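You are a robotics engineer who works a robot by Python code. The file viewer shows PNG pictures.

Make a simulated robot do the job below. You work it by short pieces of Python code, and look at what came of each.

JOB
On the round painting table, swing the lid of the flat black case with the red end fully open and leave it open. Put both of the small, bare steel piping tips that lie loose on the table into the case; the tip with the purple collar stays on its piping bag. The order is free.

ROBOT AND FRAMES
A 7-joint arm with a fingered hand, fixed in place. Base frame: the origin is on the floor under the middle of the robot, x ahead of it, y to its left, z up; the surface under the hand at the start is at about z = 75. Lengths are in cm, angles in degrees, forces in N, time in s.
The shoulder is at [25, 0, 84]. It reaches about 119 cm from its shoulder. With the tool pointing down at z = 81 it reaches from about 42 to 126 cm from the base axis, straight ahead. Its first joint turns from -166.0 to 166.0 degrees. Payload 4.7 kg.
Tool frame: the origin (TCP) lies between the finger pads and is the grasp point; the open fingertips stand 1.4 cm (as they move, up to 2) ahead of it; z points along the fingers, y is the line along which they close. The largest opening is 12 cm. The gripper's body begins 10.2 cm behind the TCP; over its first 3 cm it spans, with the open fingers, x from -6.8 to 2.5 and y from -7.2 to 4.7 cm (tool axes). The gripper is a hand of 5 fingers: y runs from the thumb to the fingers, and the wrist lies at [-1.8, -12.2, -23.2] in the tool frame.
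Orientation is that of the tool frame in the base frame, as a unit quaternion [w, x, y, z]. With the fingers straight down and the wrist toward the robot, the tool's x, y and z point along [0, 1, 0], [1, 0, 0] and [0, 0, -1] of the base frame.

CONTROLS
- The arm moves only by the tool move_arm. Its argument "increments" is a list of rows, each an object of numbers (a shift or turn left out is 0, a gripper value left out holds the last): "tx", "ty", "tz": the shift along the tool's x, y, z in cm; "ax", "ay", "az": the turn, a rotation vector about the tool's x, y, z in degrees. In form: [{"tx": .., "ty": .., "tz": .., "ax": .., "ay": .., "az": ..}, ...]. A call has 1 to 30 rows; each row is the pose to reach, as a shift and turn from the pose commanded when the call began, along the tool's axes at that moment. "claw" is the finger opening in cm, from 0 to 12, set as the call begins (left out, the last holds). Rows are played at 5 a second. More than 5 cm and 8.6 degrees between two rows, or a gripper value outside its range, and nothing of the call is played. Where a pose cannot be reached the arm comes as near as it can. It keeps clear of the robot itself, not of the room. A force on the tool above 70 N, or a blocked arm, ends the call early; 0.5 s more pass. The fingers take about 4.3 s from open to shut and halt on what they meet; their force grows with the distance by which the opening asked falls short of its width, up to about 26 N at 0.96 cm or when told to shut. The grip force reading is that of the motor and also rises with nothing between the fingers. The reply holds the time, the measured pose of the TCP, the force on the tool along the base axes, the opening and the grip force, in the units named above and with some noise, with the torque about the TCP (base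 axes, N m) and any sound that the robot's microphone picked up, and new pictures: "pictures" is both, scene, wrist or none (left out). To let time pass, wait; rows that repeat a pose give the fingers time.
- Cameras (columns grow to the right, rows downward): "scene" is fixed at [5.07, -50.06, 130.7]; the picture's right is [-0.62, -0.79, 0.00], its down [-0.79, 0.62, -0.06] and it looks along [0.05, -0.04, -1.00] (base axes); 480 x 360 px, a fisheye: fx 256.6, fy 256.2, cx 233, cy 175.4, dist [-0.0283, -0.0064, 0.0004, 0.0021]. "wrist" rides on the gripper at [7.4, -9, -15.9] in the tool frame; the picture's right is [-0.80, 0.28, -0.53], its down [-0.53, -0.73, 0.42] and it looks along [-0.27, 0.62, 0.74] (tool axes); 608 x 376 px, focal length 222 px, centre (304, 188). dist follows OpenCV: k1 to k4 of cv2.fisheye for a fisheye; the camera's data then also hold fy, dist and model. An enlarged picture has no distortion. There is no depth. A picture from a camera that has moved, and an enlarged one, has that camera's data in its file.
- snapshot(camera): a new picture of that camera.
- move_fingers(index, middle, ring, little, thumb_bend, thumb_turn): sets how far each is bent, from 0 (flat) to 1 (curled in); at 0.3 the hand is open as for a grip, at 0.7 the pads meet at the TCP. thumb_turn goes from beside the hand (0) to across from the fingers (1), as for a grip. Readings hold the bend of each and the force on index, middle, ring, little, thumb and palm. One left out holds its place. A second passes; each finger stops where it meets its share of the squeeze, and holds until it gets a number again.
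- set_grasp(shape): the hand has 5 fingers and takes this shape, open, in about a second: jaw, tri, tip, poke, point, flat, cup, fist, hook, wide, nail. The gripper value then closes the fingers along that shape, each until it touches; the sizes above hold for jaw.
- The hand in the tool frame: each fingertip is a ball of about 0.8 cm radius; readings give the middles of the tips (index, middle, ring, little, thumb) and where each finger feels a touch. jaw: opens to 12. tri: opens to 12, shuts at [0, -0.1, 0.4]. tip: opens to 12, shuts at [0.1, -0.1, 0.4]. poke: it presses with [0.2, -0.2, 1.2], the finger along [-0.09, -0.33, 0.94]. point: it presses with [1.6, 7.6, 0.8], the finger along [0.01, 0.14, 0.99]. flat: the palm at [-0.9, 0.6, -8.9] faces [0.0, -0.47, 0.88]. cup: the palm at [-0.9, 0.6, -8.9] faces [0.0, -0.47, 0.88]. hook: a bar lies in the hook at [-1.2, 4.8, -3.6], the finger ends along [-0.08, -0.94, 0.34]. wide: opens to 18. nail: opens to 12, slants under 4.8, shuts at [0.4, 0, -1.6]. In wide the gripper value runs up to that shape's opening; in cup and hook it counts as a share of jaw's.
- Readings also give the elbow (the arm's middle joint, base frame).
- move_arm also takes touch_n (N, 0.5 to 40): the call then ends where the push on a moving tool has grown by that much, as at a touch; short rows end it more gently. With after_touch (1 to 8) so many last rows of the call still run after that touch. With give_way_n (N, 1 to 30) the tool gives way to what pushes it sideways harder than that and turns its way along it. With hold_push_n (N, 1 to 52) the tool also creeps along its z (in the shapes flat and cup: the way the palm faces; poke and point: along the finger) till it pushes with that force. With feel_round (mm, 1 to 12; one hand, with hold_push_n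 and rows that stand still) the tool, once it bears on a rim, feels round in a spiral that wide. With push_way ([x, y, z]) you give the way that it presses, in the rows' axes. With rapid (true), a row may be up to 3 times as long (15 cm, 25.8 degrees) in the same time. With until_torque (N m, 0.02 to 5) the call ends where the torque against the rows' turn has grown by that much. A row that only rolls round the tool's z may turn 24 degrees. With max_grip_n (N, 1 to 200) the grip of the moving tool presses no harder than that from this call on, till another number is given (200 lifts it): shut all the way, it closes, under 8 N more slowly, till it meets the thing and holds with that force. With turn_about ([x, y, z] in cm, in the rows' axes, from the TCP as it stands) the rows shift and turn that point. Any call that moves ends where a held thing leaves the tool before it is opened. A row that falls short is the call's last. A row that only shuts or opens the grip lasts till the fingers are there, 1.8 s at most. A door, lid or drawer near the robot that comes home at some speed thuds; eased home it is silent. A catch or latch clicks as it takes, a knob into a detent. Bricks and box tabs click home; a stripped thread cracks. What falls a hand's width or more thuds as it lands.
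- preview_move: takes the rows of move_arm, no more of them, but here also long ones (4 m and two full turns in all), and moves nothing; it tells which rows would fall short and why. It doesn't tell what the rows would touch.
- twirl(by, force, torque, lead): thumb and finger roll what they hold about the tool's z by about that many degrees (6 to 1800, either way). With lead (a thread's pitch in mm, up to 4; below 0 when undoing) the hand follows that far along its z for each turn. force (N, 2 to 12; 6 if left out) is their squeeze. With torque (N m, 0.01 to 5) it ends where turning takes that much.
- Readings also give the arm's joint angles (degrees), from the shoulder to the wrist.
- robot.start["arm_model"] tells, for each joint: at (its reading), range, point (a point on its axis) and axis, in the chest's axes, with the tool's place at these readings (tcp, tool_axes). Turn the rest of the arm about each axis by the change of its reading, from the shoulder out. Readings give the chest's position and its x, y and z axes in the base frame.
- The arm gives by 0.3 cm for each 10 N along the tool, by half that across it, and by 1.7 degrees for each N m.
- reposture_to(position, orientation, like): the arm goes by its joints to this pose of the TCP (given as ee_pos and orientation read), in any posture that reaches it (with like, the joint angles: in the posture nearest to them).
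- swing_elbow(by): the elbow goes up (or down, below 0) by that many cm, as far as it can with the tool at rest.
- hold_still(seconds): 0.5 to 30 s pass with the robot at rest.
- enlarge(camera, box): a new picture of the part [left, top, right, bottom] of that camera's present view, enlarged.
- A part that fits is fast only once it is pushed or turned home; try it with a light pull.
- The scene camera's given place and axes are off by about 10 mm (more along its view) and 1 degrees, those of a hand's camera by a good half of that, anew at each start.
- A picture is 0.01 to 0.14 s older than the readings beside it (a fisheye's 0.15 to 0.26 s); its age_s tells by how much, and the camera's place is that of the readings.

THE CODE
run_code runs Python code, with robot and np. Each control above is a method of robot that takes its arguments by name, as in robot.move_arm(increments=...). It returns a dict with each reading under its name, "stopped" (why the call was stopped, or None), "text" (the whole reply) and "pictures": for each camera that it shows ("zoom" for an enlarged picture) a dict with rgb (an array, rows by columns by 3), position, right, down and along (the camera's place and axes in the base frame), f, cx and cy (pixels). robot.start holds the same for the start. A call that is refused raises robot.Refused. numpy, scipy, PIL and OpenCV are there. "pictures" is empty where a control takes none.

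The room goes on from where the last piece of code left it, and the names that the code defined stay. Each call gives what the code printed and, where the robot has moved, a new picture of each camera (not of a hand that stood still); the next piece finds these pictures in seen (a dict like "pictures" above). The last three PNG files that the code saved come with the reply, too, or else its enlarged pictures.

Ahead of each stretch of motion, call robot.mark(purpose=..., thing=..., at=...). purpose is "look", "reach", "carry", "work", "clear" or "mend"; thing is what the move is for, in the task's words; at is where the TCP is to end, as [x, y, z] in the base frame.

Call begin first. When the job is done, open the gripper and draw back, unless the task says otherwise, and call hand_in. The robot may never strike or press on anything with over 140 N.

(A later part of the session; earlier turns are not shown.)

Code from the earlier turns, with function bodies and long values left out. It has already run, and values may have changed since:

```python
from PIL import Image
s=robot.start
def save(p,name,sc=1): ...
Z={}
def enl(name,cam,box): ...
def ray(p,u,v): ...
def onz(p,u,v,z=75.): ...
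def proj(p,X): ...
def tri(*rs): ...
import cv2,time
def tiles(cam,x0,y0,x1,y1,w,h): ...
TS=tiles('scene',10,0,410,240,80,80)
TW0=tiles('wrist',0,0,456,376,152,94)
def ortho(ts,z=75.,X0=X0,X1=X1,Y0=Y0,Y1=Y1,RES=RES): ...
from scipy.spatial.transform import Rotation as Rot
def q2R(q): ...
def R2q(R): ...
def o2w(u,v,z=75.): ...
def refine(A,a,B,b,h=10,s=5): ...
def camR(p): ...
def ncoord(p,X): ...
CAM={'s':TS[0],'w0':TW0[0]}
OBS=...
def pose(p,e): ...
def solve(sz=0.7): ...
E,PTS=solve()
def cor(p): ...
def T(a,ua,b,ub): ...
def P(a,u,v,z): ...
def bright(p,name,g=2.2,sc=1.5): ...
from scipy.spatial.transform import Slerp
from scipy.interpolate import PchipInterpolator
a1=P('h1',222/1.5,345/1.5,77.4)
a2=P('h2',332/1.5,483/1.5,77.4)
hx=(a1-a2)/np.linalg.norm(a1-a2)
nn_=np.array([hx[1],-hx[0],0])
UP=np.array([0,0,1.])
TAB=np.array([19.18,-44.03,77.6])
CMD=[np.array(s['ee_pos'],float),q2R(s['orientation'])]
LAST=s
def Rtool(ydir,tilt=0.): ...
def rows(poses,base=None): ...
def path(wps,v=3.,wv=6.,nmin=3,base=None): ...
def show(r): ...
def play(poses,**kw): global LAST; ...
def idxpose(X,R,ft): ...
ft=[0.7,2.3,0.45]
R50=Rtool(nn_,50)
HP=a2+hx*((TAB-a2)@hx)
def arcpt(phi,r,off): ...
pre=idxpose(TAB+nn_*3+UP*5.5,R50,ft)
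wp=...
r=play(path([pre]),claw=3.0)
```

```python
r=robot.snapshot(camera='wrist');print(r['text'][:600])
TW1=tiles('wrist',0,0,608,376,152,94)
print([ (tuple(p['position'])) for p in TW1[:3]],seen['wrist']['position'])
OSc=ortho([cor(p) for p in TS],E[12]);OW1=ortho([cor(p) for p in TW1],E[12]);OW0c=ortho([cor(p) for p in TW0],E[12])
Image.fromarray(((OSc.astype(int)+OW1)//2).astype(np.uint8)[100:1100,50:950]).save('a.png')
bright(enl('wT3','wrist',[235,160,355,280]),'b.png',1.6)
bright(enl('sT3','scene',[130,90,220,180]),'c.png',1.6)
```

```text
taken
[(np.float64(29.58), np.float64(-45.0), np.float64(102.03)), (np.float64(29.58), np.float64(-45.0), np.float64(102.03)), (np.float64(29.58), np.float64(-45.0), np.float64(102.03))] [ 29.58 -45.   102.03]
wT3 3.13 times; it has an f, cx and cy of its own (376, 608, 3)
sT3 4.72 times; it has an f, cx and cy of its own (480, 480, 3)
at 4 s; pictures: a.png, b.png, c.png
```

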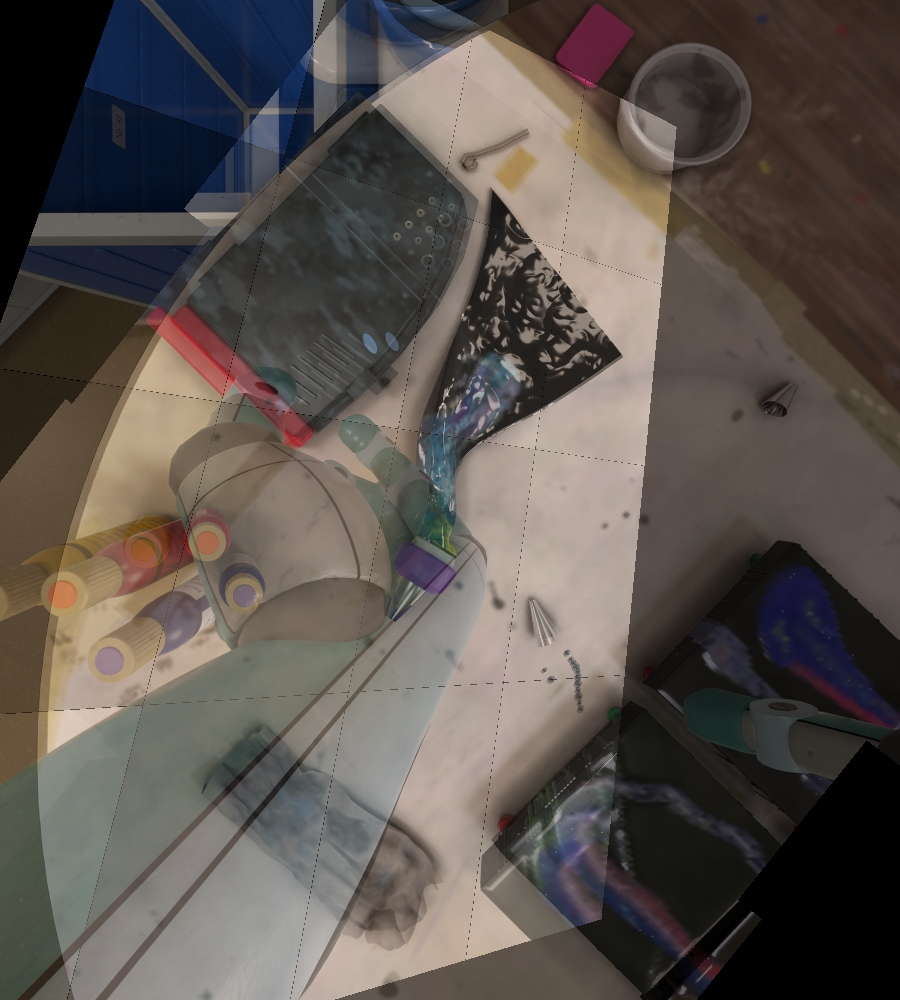

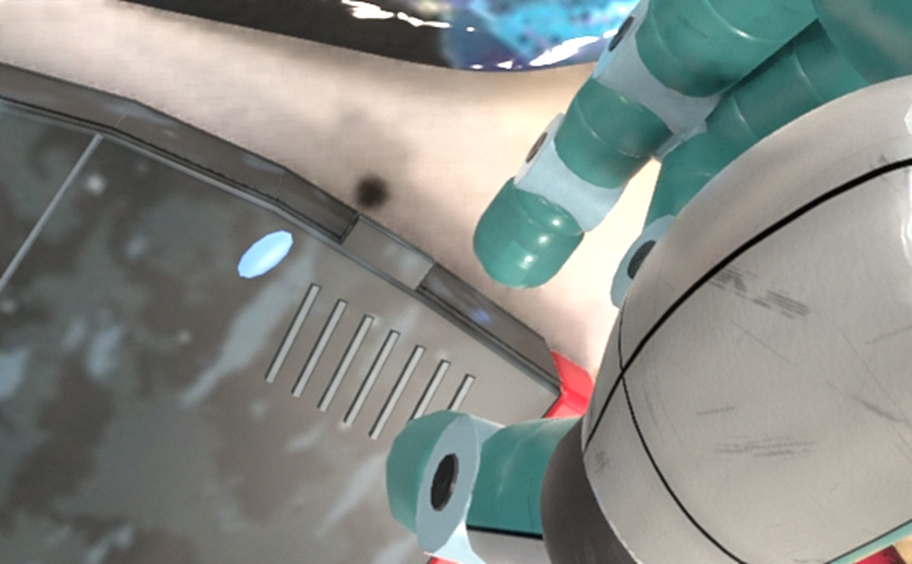

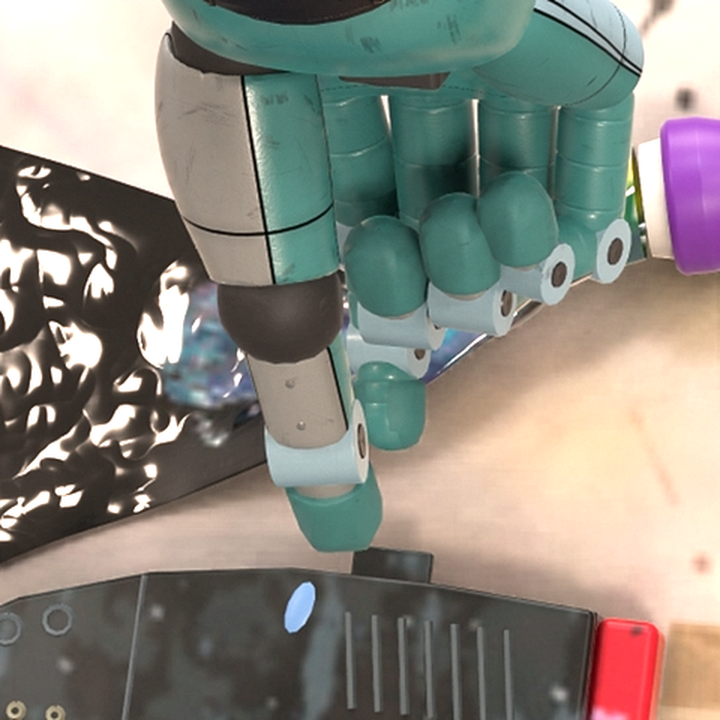

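```python
def addmatches(name,tl,pts=None,thr=.9):
    O=ortho([cor(p) for p in tl],E[12]);Os=ortho([cor(p) for p in TS],E[12]);CAM[name]=tl[0]
    O=cv2.inpaint(O,((O.sum(2)==0)&(cv2.blur((O.sum(2)>0).astype(np.float32),(5,5))>.5)).astype(np.uint8),2,cv2.INPAINT_TELEA)
    for j,a in enumerate(pts):
        b,m=refine(Os,np.array(a),O,np.array(a),h=11,s=7)
        print(a,b-np.array(a),round(m,2))
        if m>thr:
            i=len(OBS)+1000
            OBS.extend([('s',i,ncoord(cor(CAM['s']),o2w(*a,E[12]))),(name,i,ncoord(cor(tl[0]),o2w(*b,E[12])))])
addmatches('w1',TW1,[(548,703),(677,615),(655,626),(562,289),(586,262),(568,249),(548,276),(603,779),(617,752),(660,355),(439,1087),(545,685),(562,722)],.85)
E,PTS=solve();ZT=E[12]
print('tab',T('tab',(137,148),'wT3',(361/1.5,215/1.5)),T('tab',(214,156),'wT3',(435/1.5,261/1.5)))
print('root',T('tab',(134,176),'wT3',(342/1.5,245/1.5)),T('tab',(212,184),'wT3',(415/1.5,291/1.5)))
print('oval',T('tab',(83,208),'wT3',(265/1.5,253/1.5)))
def tipw(r,i): return np.array(r['ee_pos'])+q2R(r['orientation'])@np.array(r['fingertips'][i])
print('index',T('sT3',(390/1.5,414/1.5),'wT3',(520/1.5,243/1.5)),tipw(LAST,0))
print([proj(cor(Z[k]),tipw(LAST,i))*1.5 for k in('sT3','wT3') for i in (0,4)])
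bright(enl('wbag','wrist',[230,100,350,190]),'a.png',1.3);bright(enl('sbag','scene',[135,95,205,150]),'b.png',1.3)
```

```text
(548, 703) [ 2.57 -0.64] 0.99
(677, 615) [-0.18  0.64] 0.92
(655, 626) [1.31 0.38] 0.98
(562, 289) [2.7  4.24] 0.98
(586, 262) [2.62 4.08] 0.99
(568, 249) [3.25 4.36] 0.97
(548, 276) [2.72 3.85] 0.97
(603, 779) [ 1.76 -1.78] 0.95
(617, 752) [ 1.56 -1.28] 0.9
(660, 355) [ 2.93 -1.43] 0.84
(439, 1087) [1.29 1.82] 0.46
(545, 685) [ 2.91 -0.29] 0.99
(562, 722) [ 2.97 -1.12] 0.76
[-0.22  0.09 -0.91  0.36 -0.6   0.43] [0.08 0.45 0.23 0.22 0.06 0.09] 74.53784388287335 sd 0.011353599407371715
sig [0.22 0.11 0.21 0.19 0.14 0.18 0.22 0.14 0.13 0.19 0.14 0.19 0.26]
tab (array([ 19.82, -43.29,  77.59]), array([0.03, 0.03])) (array([ 18.19, -44.93,  77.48]), array([0.01, 0.01]))
root (array([ 19.17, -42.7 ,  77.69]), array([0.03, 0.03])) (array([ 17.52, -44.33,  77.58]), array([0.05, 0.05]))
oval (array([ 19.36, -40.87,  77.72]), array([0.01, 0.01]))
index (array([ 20.64, -46.75,  82.88]), array([0.09, 0.09])) [ 20.65 -46.75  83.05]
[array([385.82, 414.97]), array([336.71, 500.44]), array([525.48, 244.16]), array([455.56, 458.84])]
wbag 4.18 times; it has an f, cx and cy of its own (376, 608, 3)
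sbag 6.03 times; it has an f, cx and cy of its own (480, 480, 3)
at 4 s; pictures: a.png, b.png
```

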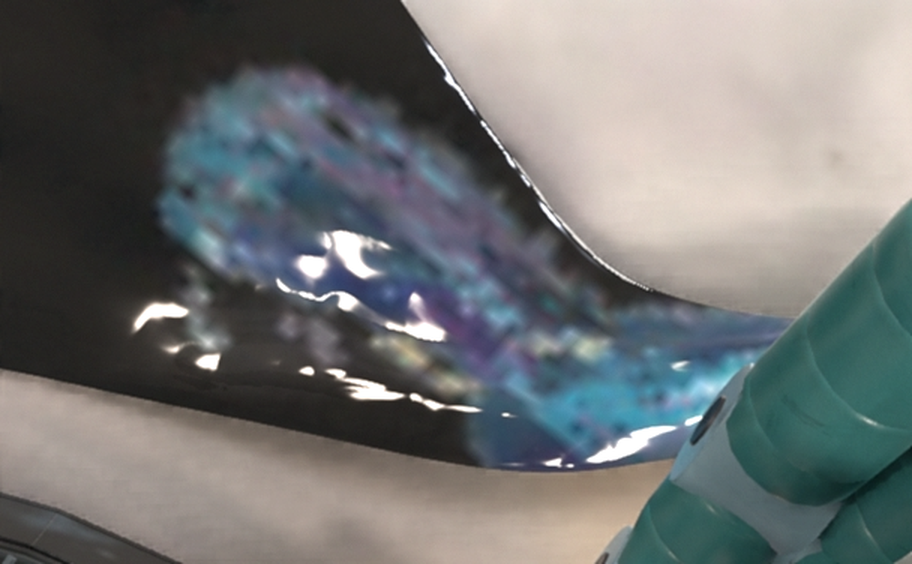

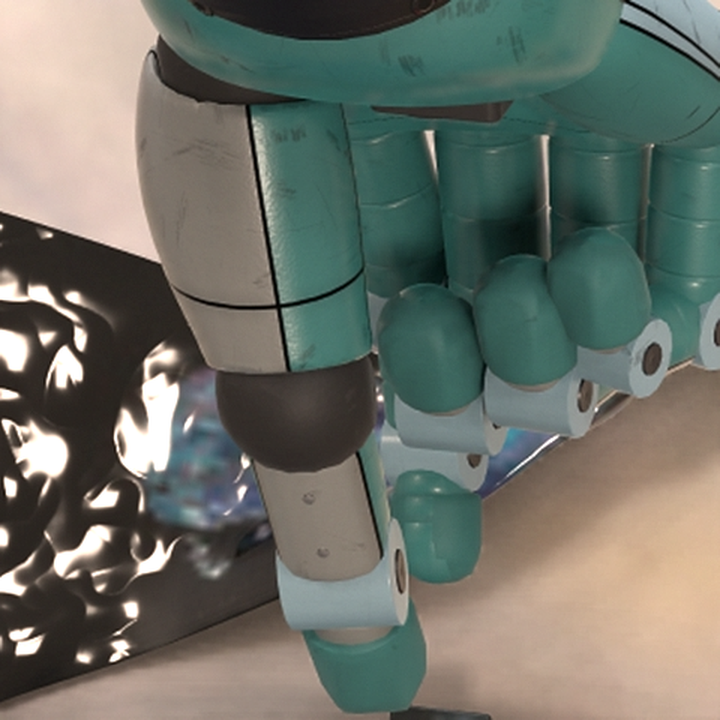

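```python
Rm=q2R(LAST['orientation']);pm=np.array(LAST['ee_pos'])
for uv,x in [((537,149),1.0),((621,34),1.4)]:
    o,d=ray(cor(Z['wT3']),uv[0]/1.5,uv[1]/1.5);o=Rm.T@(o-pm);d=Rm.T@d
    for xx in (x-.3,x,x+.3): print(o+d*(xx-o[0])/d[0])
TAB=np.array([19.0,-44.11,77.25])
a1=P('h1',222/1.5,345/1.5,77.1);a2=P('h2',332/1.5,483/1.5,77.1);print(a1,a2)
hx=(a1-a2)/np.linalg.norm(a1-a2);nn_=np.array([hx[1],-hx[0],0]);HP=a2+hx*((TAB-a2)@hx)+nn_*.1;print(HP,(TAB-HP)@nn_,np.degrees(np.arctan2(nn_[1],nn_[0])))
ims=[]
for z in (75.5,76.5,77.5):
    kw=dict(X0=15,X1=33,Y0=-62,Y1=-38,RES=.05)
    ims.append(np.vstack([ortho([cor(p) for p in t],z,**kw) for t in (TS,TW1)]))
Image.fromarray(np.hstack(ims)).save('a.png')
```

```text
[ 0.7   3.96 -0.18]
[ 1.    3.35 -0.9 ]
[ 1.3   2.74 -1.62]
[ 1.1   4.9  -3.14]
[ 1.4   4.2  -3.75]
[ 1.7   3.5  -4.37]
[ 17.65 -23.16  77.1 ] [  4.74 -36.18  77.1 ]
[  7.91 -33.12  77.1 ] 15.609220017271399 -44.735064437524294
at 4 s; pictures: a.png
```

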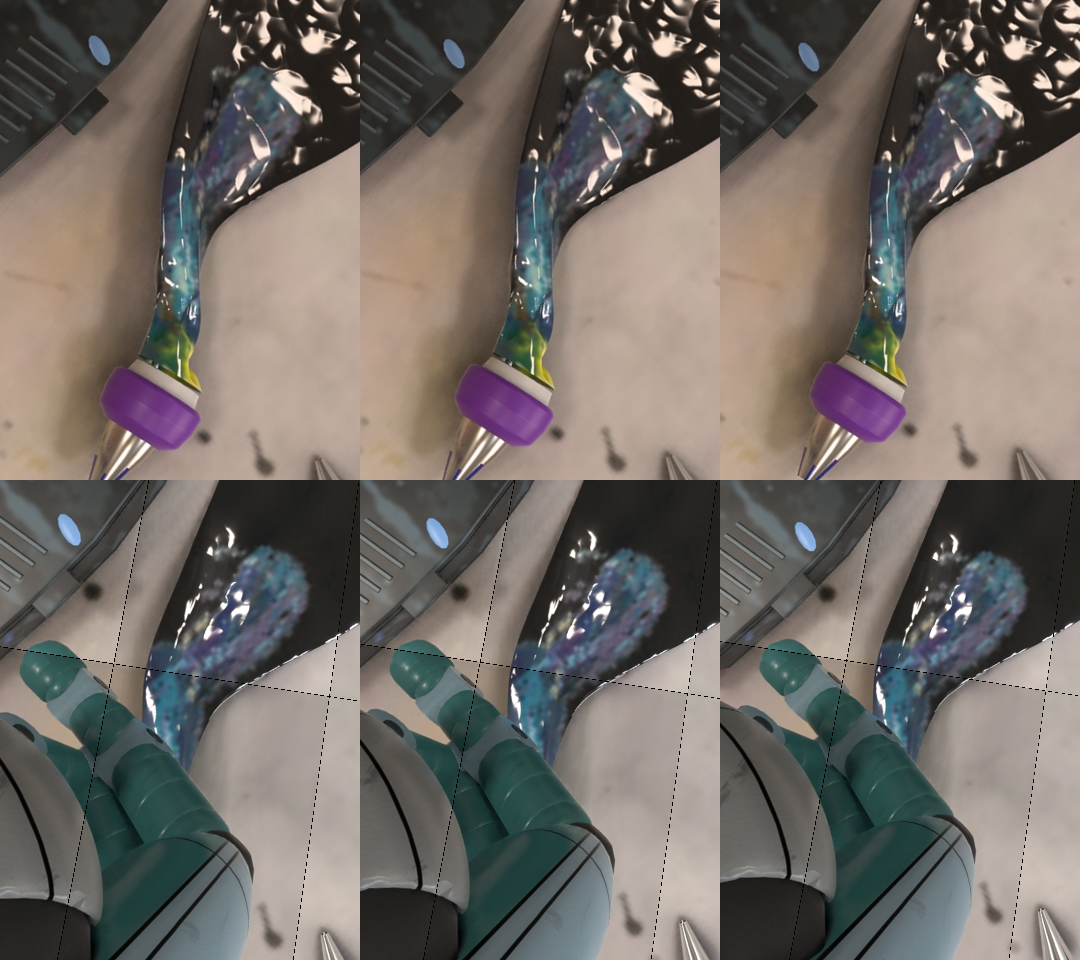

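```python
CMD[0]=(CMD[0]+np.array(LAST['ee_pos']))/2
R35=Rtool(nn_,35);ft=[0,3.0,0.45]
def atab(n,z): return np.array([TAB[0],TAB[1],0])+nn_*n+UP*z
wp=[idxpose(atab(1.7,78.4),R35,ft),idxpose(atab(1.15,76.6),R35,ft),idxpose(atab(0.15,75.9),R35,ft)]
robot.mark(purpose='reach',thing='tab of the case lid',at=[float(v) for v in wp[-1][0]])
r=play(path(wp,v=.8,wv=3),claw=4.4,touch_n=3)
def rel(X): d=X-HP;return np.array([d@nn_,d@hx,d[2]])
print(tipw(r,0),rel(tipw(r,0)),rel(tipw(r,4)),rel(TAB),CMD[0])
bright(enl('wT4','wrist',[255,160,355,280]),'b.png',1.6)
bright(enl('sT4','scene',[140,125,210,195]),'c.png',1.6)
```

```text
{'stopped': None, 'time': 8.5, 'ee_pos': [17.62, -42.5, 78.12], 'orientation': [-0.277, 0.88, 0.368, -0.115], 'force': [-0.2, 1.1, 0.4], 'torque': [0.04, 0.02, -0.02], 'grip_width': 4.16, 'finger_force': 0.1, 'shape': 'tip', 'bend': [0.55, 0.93, 0.95, 0.96, 0.56, 1.0], 'finger forces': [0.0, 0.0, 0.0, 0.1, 0.0, 0.0], 'fingertips': [[0.01, 3.02, 0.51], [-0.93, -0.39, -5.62], [-2.98, -0.77, -6.64], [-4.32, -0.96, -7.41], [-0.02, -3.25, 0.31]], 'joint angles': [97.8, -3.7, 25.1, 109.8, 2.4, 47.6, -54.7], 'elbow': [23.34, -11.29, 129.46], "joints allow a turn about the tool's z of": [200.0, -140.0]}
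[ 19.18 -44.03  75.97] [15.68  0.19 -1.13] [10.65  0.15  2.63] [15.61 -0.    0.15] [ 17.54 -42.67  77.99]
wT4 3.13 times; it has an f, cx and cy of its own (376, 608, 3)
sT4 6.30 times; it has an f, cx and cy of its own (480, 480, 3)
at 9 s; pictures: scene, wrist, b.png, c.png
```

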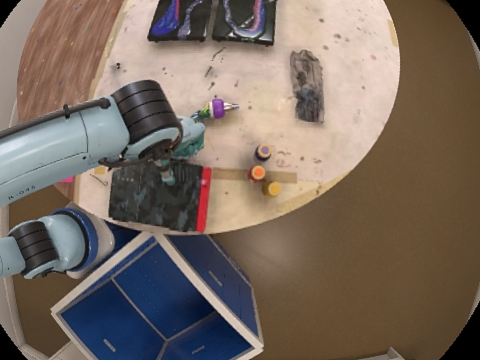

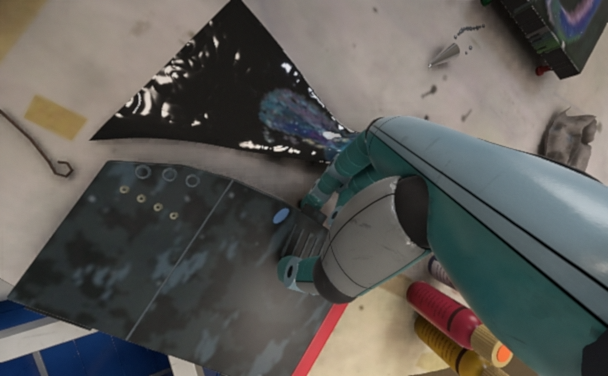

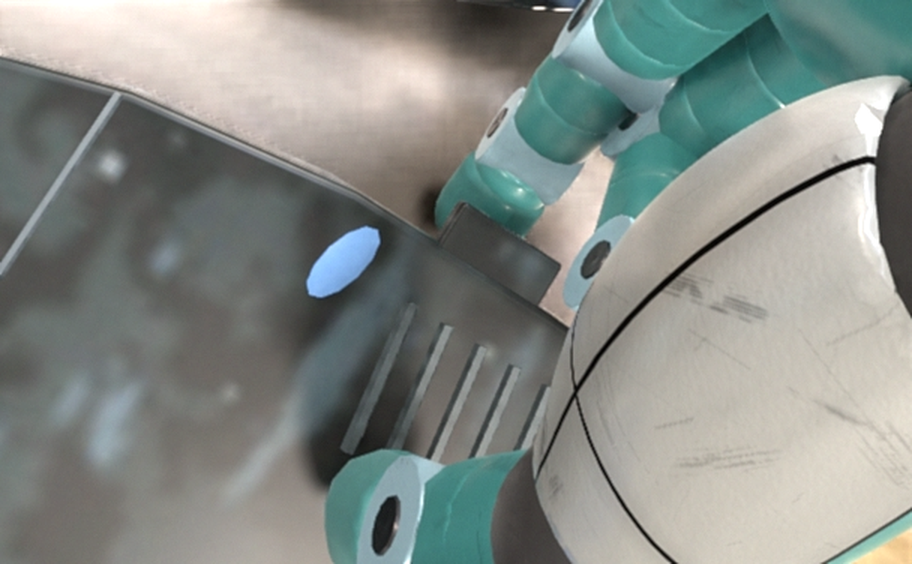

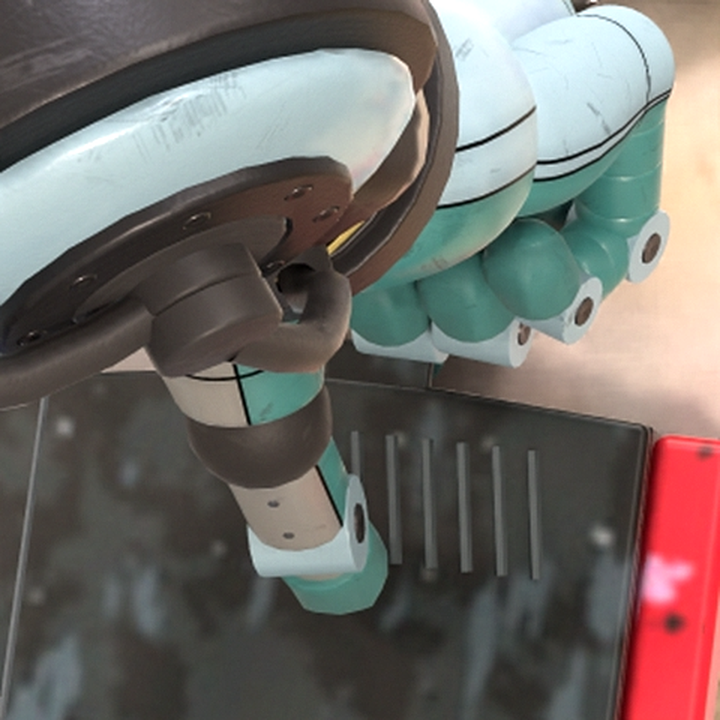

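```python
robot.mark(purpose='work',thing='lid of the flat black case',at=[float(v) for v in idxpose(arcpt(14,15.5,-.9),R35,ft)[0]])
wp=[idxpose(arcpt(f,rr,-.9),R35,ft) for f,rr in [(0,15.72),(5,15.65),(10,15.58),(14,15.5)]]
r=play(path(wp,v=.6,wv=3),touch_n=8)
print(rel(tipw(r,0)),rel(tipw(r,4)))
bright(enl('wT4','wrist',[255,160,355,280]),'b.png',1.6)
bright(enl('sT4','scene',[90,125,230,245]),'c.png',1.6)
```

```text
{'stopped': None, 'time': 11.2, 'ee_pos': [17.13, -42.22, 82.16], 'orientation': [-0.277, 0.88, 0.368, -0.115], 'force': [0.0, 1.2, -1.5], 'torque': [0.03, 0.03, 0.02], 'grip_width': 4.21, 'finger_force': 0.0, 'shape': 'tip', 'bend': [0.54, 0.93, 0.95, 0.96, 0.56, 1.0], 'finger forces': [0.9, 0.0, 0.0, 0.0, 0.0, 0.0], 'fingertips': [[-0.14, 3.14, 0.46], [-1.03, -0.53, -5.68], [-2.98, -0.77, -6.64], [-4.32, -0.96, -7.41], [-0.02, -3.25, 0.31]], 'touch': [[-0.02, 2.46, 0.05], None, None, None, None], 'joint angles': [98.4, -5.5, 22.8, 108.9, 2.2, 52.7, -55.1], 'elbow': [23.72, -8.93, 130.09], "joints allow a turn about the tool's z of": [200.0, -140.0]}
[15.26 -0.11  2.89] [10.11 -0.    6.67]
wT4 3.13 times; it has an f, cx and cy of its own (376, 608, 3)
sT4 2.92 times; it has an f, cx and cy of its own (480, 480, 3)
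at 11 s; pictures: scene, wrist, b.png, c.png
```

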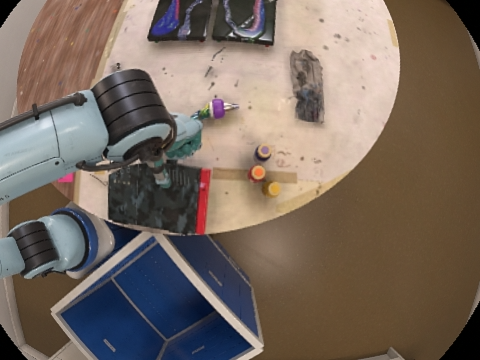

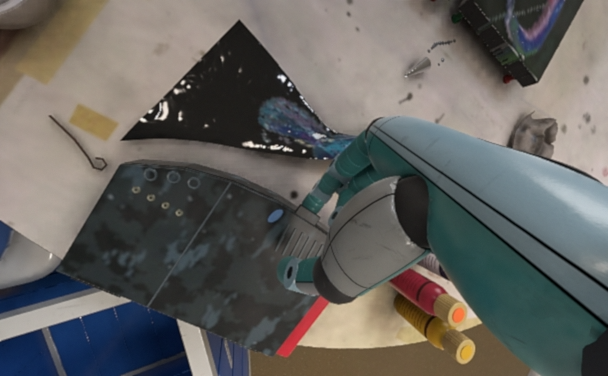

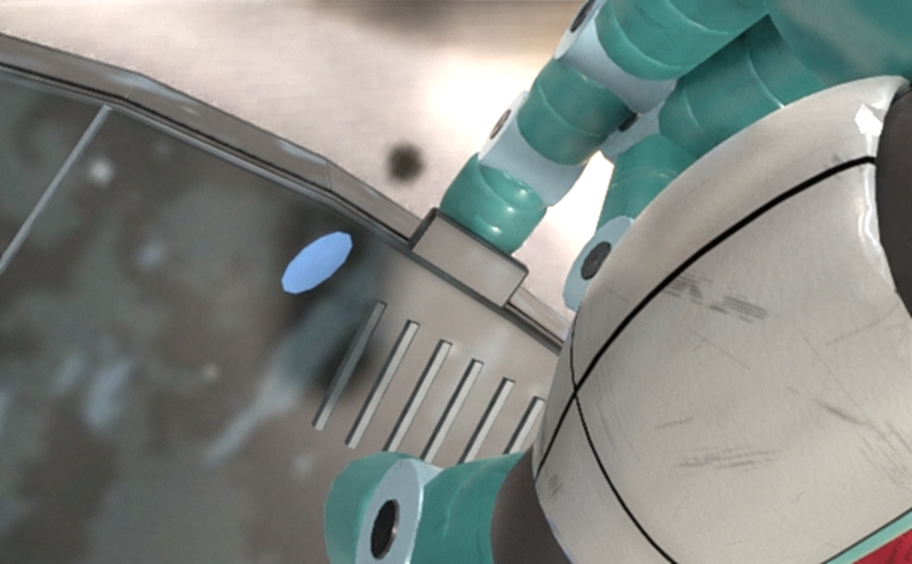

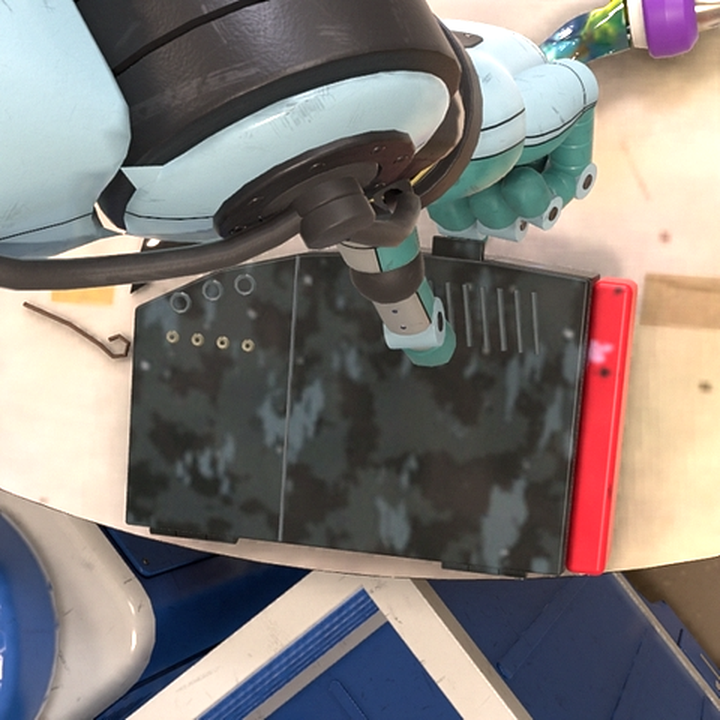

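```python
bright(enl('w5','wrist',[50,140,250,290]),'a.png',1.8,2)
bright(enl('w6','wrist',[220,270,350,370]),'b.png',1.8)
bright(enl('hinge2','scene',[100,190,220,250]),'c.png',1.8,2)
```

```text
w5 2.51 times; it has an f, cx and cy of its own (376, 608, 3)
w6 3.76 times; it has an f, cx and cy of its own (376, 608, 3)
hinge2 3.42 times; it has an f, cx and cy of its own (480, 480, 3)
at 11 s; pictures: a.png, b.png, c.png
```

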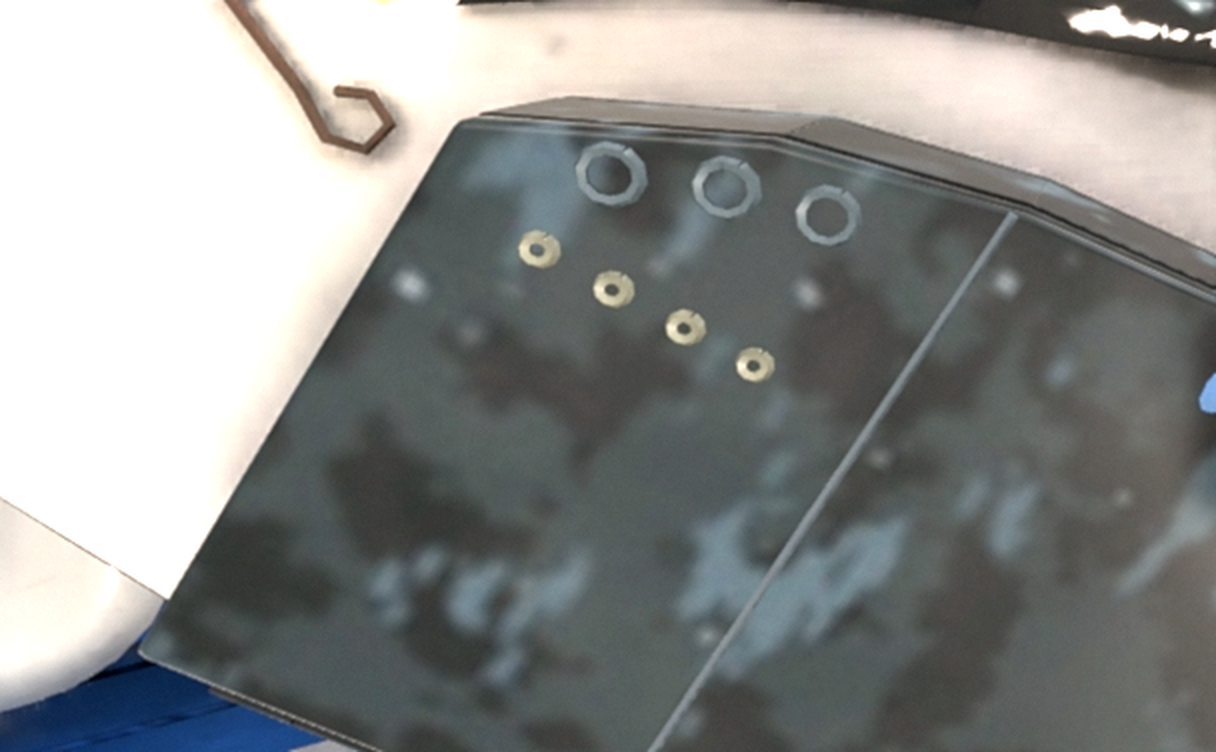

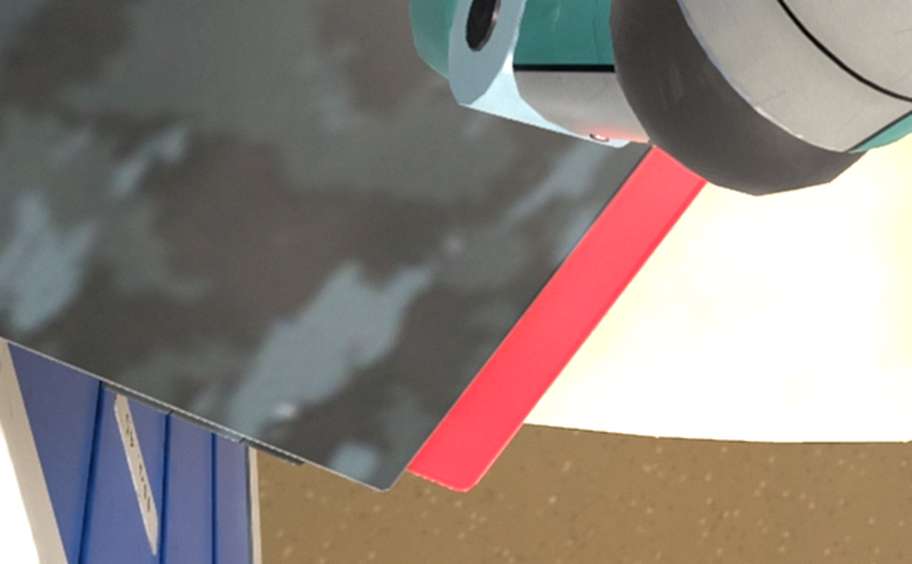

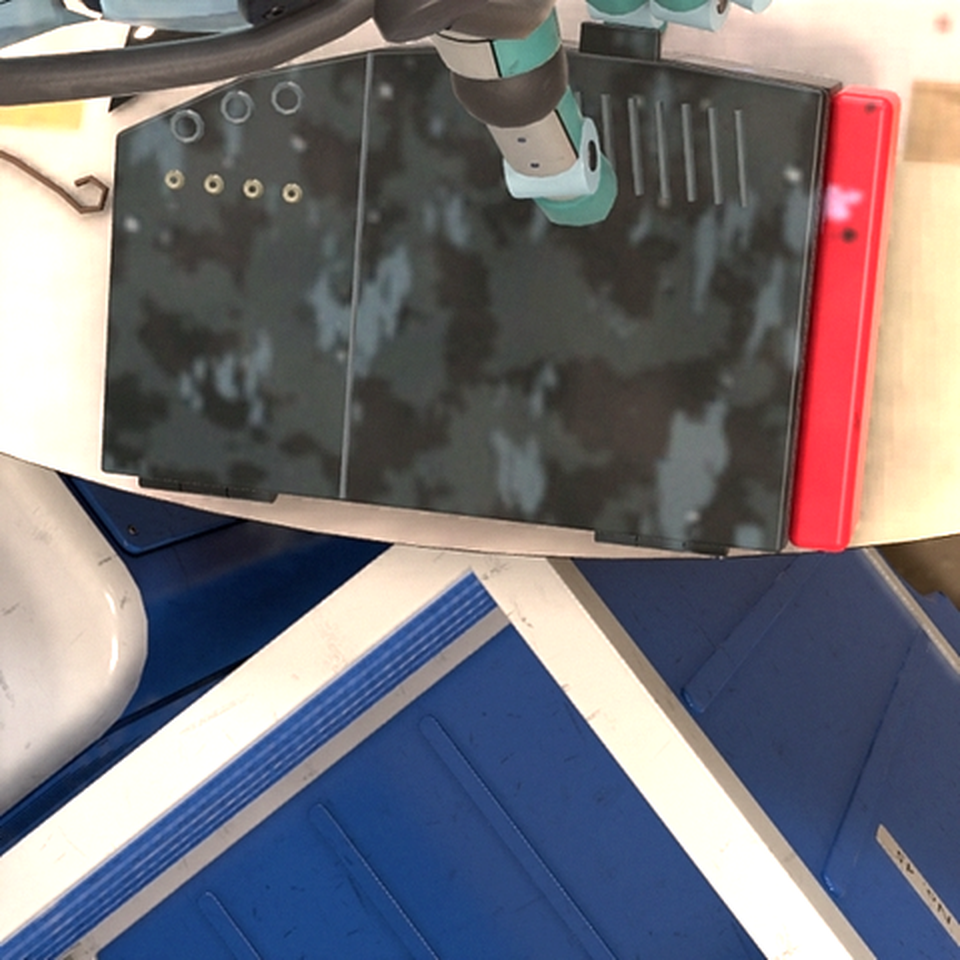

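```python
def relT(X): d=X-TAB;return np.array([d@hx,d@nn_,X[2]])
def orthoC(ts,z,h0=-11,h1=3,n0=-17,n1=2,res=.03):
    hs=np.arange(h1,h0,-res);ns=np.arange(n1,n0,-res);gh,gn=np.meshgrid(hs,ns)
    Pw=np.array([TAB[0],TAB[1],z])+gh[...,None]*hx+gn[...,None]*nn_
    out=np.zeros(gh.shape+(3,),np.uint8);best=np.full(gh.shape,-.9)
    for p in ts:
        p=cor(p);d=Pw-p['position'];a=d@p['along'];u=p['cx']+p['f']*(d@p['right'])/a;v=p['cy']+p['f']*(d@p['down'])/a
        H,W=p['rgb'].shape[:2];m=np.minimum(np.minimum(u,W-1-u),np.minimum(v,H-1-v));m[a<=0]=-9
        im=cv2.remap(np.asarray(p['rgb'],np.uint8),u.astype(np.float32),v.astype(np.float32),cv2.INTER_LINEAR,borderMode=cv2.BORDER_REPLICATE)
        k=m>best;out[k]=im[k];best[k]=m[k]
    out=np.clip(out*1.5,0,255).astype(np.uint8)
    for h in range(h0,h1+1):
        for n in range(n0,n1+1): cv2.circle(out,(int(round((h1-h)/res)),int(round((n1-n)/res))),2 if (h%5==0 and n%5==0) else 1,(0,255,0),-1)
    return out
Image.fromarray(np.hstack([orthoC(TS,77.6),orthoC(TW1,77.6)])).save('a.png')
for nm,a,b in [('eye1',(174/2,180/2),('w5',(538/2,249/2))),('eye4',(291/2,193/2),('w5',(754/2,365/2))),('hl',(103/2,470/2),('w5',(141/2,652/2))),('hr',(779/2,549/2),('w6',(386/1.5,490/1.5))),('redr',(840/2,550/2),('w6',(468/1.5,491/1.5))),('redl',(792/2,544/2),('w6',(408/1.5,470/1.5)))]:
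    X,e=T('hinge2',a,*b);print(nm,relT(X),e)
bright(enl('red','scene',[185,155,225,195]),'b.png',1.8,2)
```

```text
eye1 [12.9  -6.84 79.61] [0.03 0.03]
eye4 [ 9.29 -6.84 79.75] [0.03 0.03]
hl [ 14.74 -15.87  77.84] [0.04 0.04]
hr [ -6.09 -15.96  77.87] [0.06 0.06]
redr [ -7.91 -15.82  77.36] [0.01 0.01]
redl [ -6.46 -15.77  77.52] [0.01 0.01]
red 6.98 times; it has an f, cx and cy of its own (480, 480, 3)
at 11 s; pictures: a.png, b.png
```

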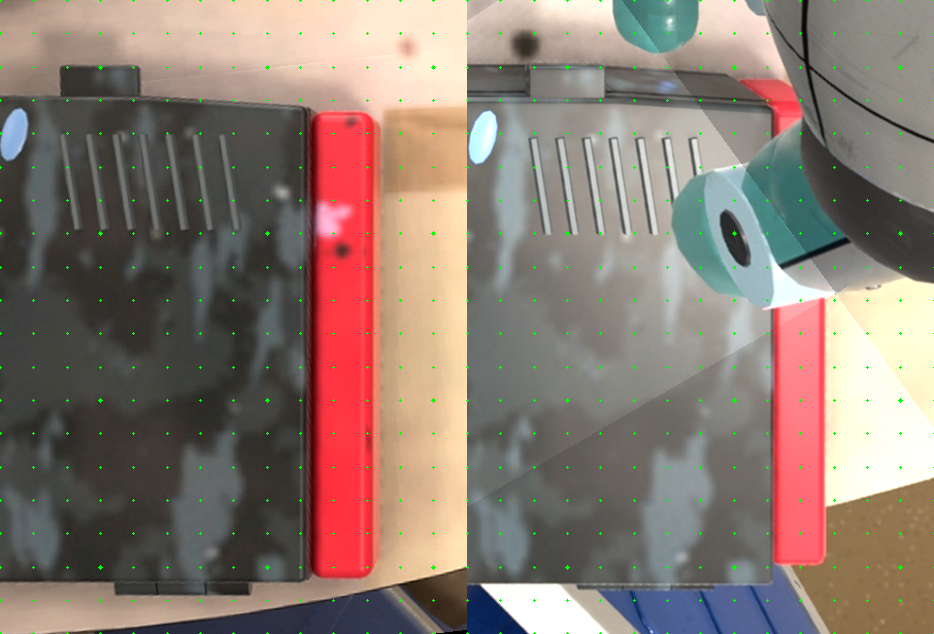

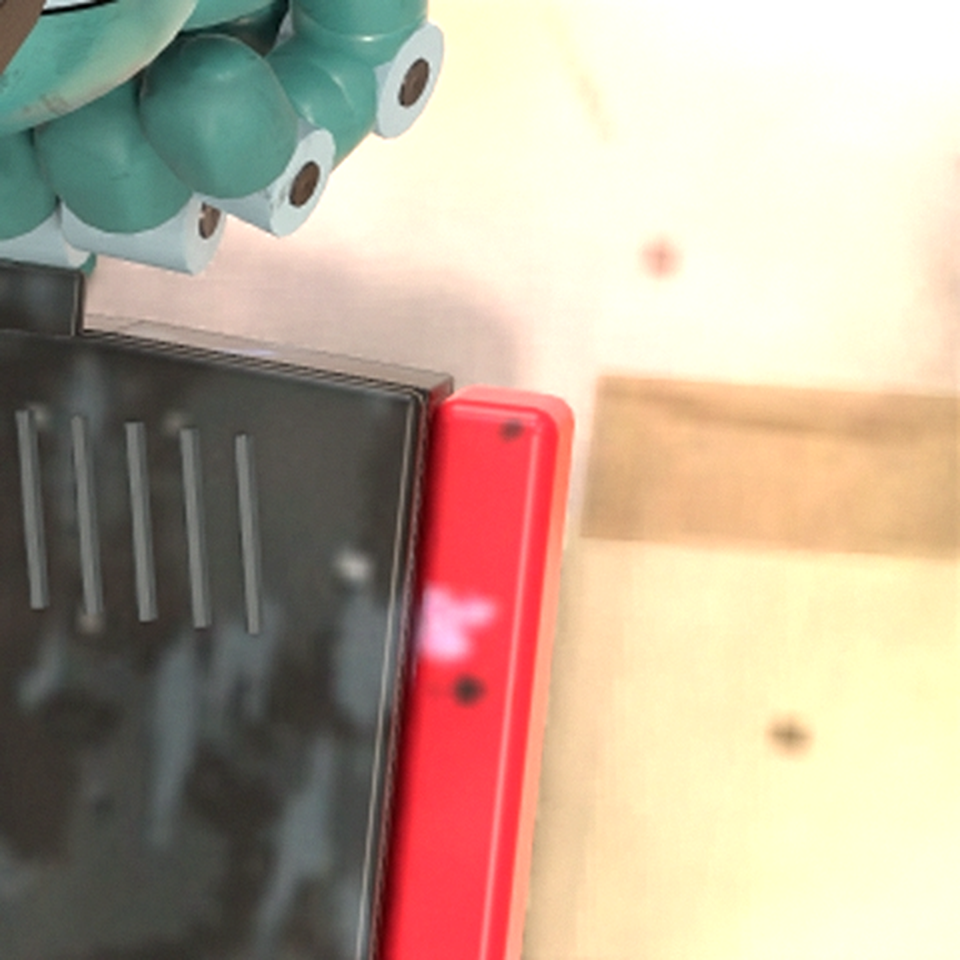

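```python
robot.mark(purpose='mend',thing='flat black case: hold its red end down',at=[float(v) for v in CMD[0]])
r=robot.move_fingers(little=0.72);show(r);LAST=r
for i in range(5): print(relT(tipw(r,i)))
bright(enl('red','scene',[165,135,225,195]),'b.png',1.6,2)
```

```text
{'stopped': None, 'time': 12.8, 'ee_pos': [17.13, -42.23, 82.17], 'orientation': [-0.277, 0.88, 0.368, -0.115], 'force': [0.7, -0.4, -1.2], 'mean force': [0.23, -0.1, -0.95], 'torque': [0.05, 0.02, 0.02], 'grip_width': 4.72, 'finger_force': 0.7, 'shape': 'fingers', 'bend': [0.55, 0.93, 0.95, 0.87, 0.55, 1.0], 'finger forces': [1.1, 0.1, 0.0, 0.0, 0.0, 0.0], 'fingertips': [[0.07, 3.04, 0.53], [-1.03, -0.53, -5.68], [-2.98, -0.77, -6.64], [-4.27, -0.9, -5.4], [-0.02, -3.25, 0.31]], 'touch': [[0.03, 2.37, 0.02], None, None, None, None], 'joint angles': [98.4, -5.5, 22.8, 108.9, 2.2, 52.7, -55.1], 'elbow': [23.72, -8.93, 130.09]}
[ 0.1  -0.46 80.  ]
[-1.01  0.17 87.13]
[-2.96  0.52 88.05]
[-4.25 -0.29 87.11]
[-0.01 -5.49 83.78]
red 6.98 times; it has an f, cx and cy of its own (480, 480, 3)
at 13 s; pictures: scene, wrist, b.png
```

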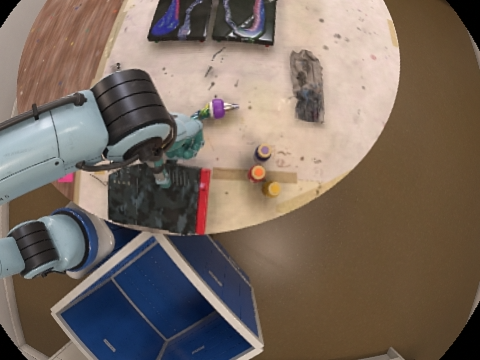

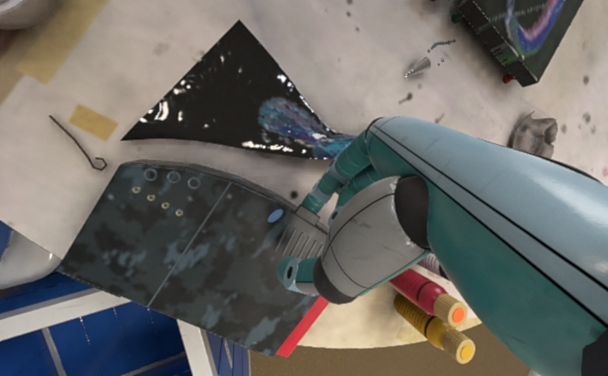

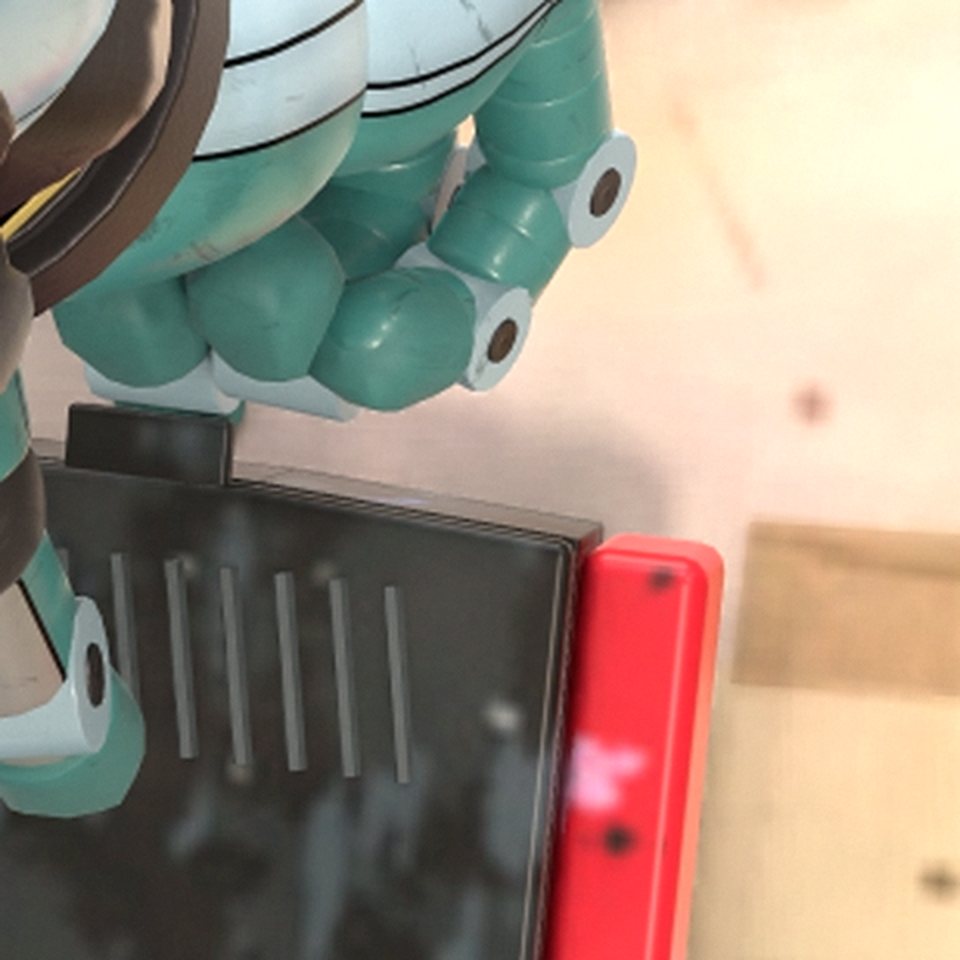

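```python
r=robot.hold_still(seconds=0.5);show(r);LAST=r
```

```text
{'stopped': None, 'time': 13.3, 'ee_pos': [17.13, -42.23, 82.17], 'orientation': [-0.277, 0.88, 0.368, -0.115], 'force': [-0.1, 0.1, -1.0], 'mean force': [0.22, -0.82, -0.74], 'torque': [-0.01, 0.02, 0.01], 'grip_width': 4.72, 'finger_force': 0.6, 'shape': 'fingers', 'bend': [0.55, 0.93, 0.95, 0.85, 0.55, 1.0], 'finger forces': [1.1, 0.0, 0.0, 0.0, 0.0, 0.0], 'fingertips': [[0.07, 3.04, 0.53], [-1.03, -0.53, -5.68], [-2.98, -0.77, -6.64], [-4.18, -0.9, -5.11], [-0.02, -3.25, 0.31]], 'touch': [[0.0, 2.32, 0.14], None, None, None, None], 'joint angles': [98.4, -5.5, 22.8, 108.9, 2.2, 52.7, -55.1], 'elbow': [23.72, -8.93, 130.09]}
at 13 s; pictures: scene, wrist
```

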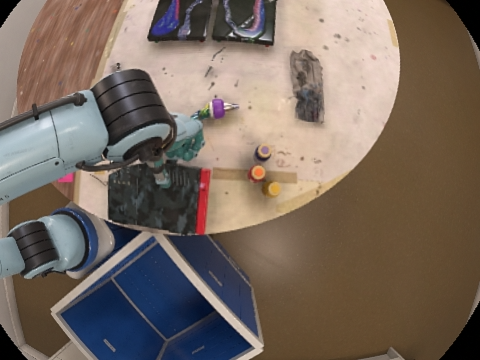

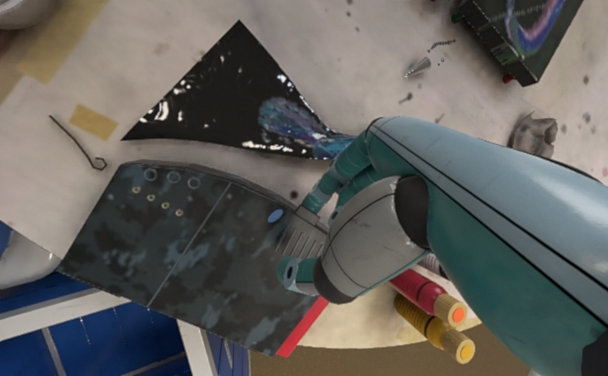

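```python
def ctab(h,n,z): return np.array([TAB[0],TAB[1],0])+hx*h+nn_*n+UP*z
def rot(ax,deg): return Rot.from_rotvec(np.array(ax)*np.radians(deg)).as_matrix()
def Rh(tilt,roll,yaw=0): return rot(UP,yaw)@rot(nn_,roll)@Rtool(nn_,tilt)
print(relT(TAB+Rh(35,15)@np.array([-5,0,0]))-[0,0,TAB[2]])
ft=[0.03,3.03,0.5]
wp=[idxpose(ctab(0,0.05,78.3),Rh(36,2),ft),idxpose(ctab(-0.05,0.3,76.7),Rh(37,4),ft),idxpose(ctab(-0.4,0.22,75.95),Rh(37,5),ft)]
assert (Rh(35,15)@np.array([-5,0,0]))[2]<0
robot.mark(purpose='mend',thing='flat black case: set it level again',at=[float(v) for v in wp[-1][0]])
r=play(path(wp,v=.5,wv=3),touch_n=4)
for i in range(5): print(relT(tipw(r,i)))
bright(enl('red','scene',[165,135,225,195]),'b.png',1.6,2)
bright(enl('wT4','wrist',[255,160,355,280]),'a.png',1.6)
```

```text
[-4.83 -0.   -1.29]
{'stopped': None, 'time': 16.1, 'ee_pos': [17.16, -43.12, 78.19], 'orientation': [-0.308, 0.869, 0.377, -0.085], 'force': [0.3, -0.4, 0.0], 'torque': [0.02, 0.0, 0.0], 'grip_width': 4.6, 'finger_force': 0.2, 'shape': 'fingers', 'bend': [0.56, 0.93, 0.95, 0.72, 0.56, 1.0], 'finger forces': [0.2, 0.0, 0.1, 0.0, 0.0, 0.0], 'fingertips': [[-0.01, 2.89, 0.49], [-1.03, -0.53, -5.68], [-2.98, -0.77, -6.64], [-4.79, 0.52, -1.79], [-0.02, -3.25, 0.31]], 'joint angles': [98.9, 0.1, 24.2, 106.3, 3.6, 53.4, -56.3], 'elbow': [22.79, -14.01, 128.74], "joints allow a turn about the tool's z of": [200.0, -140.0]}
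[-0.42  0.01 76.07]
[-2.03  0.99 82.94]
[-4.05  1.38 83.68]
[-5.46 -0.51 78.9 ]
[-0.76 -4.79 79.89]
red 6.98 times; it has an f, cx and cy of its own (480, 480, 3)
wT4 3.13 times; it has an f, cx and cy of its own (376, 608, 3)
at 16 s; pictures: scene, wrist, b.png, a.png
```

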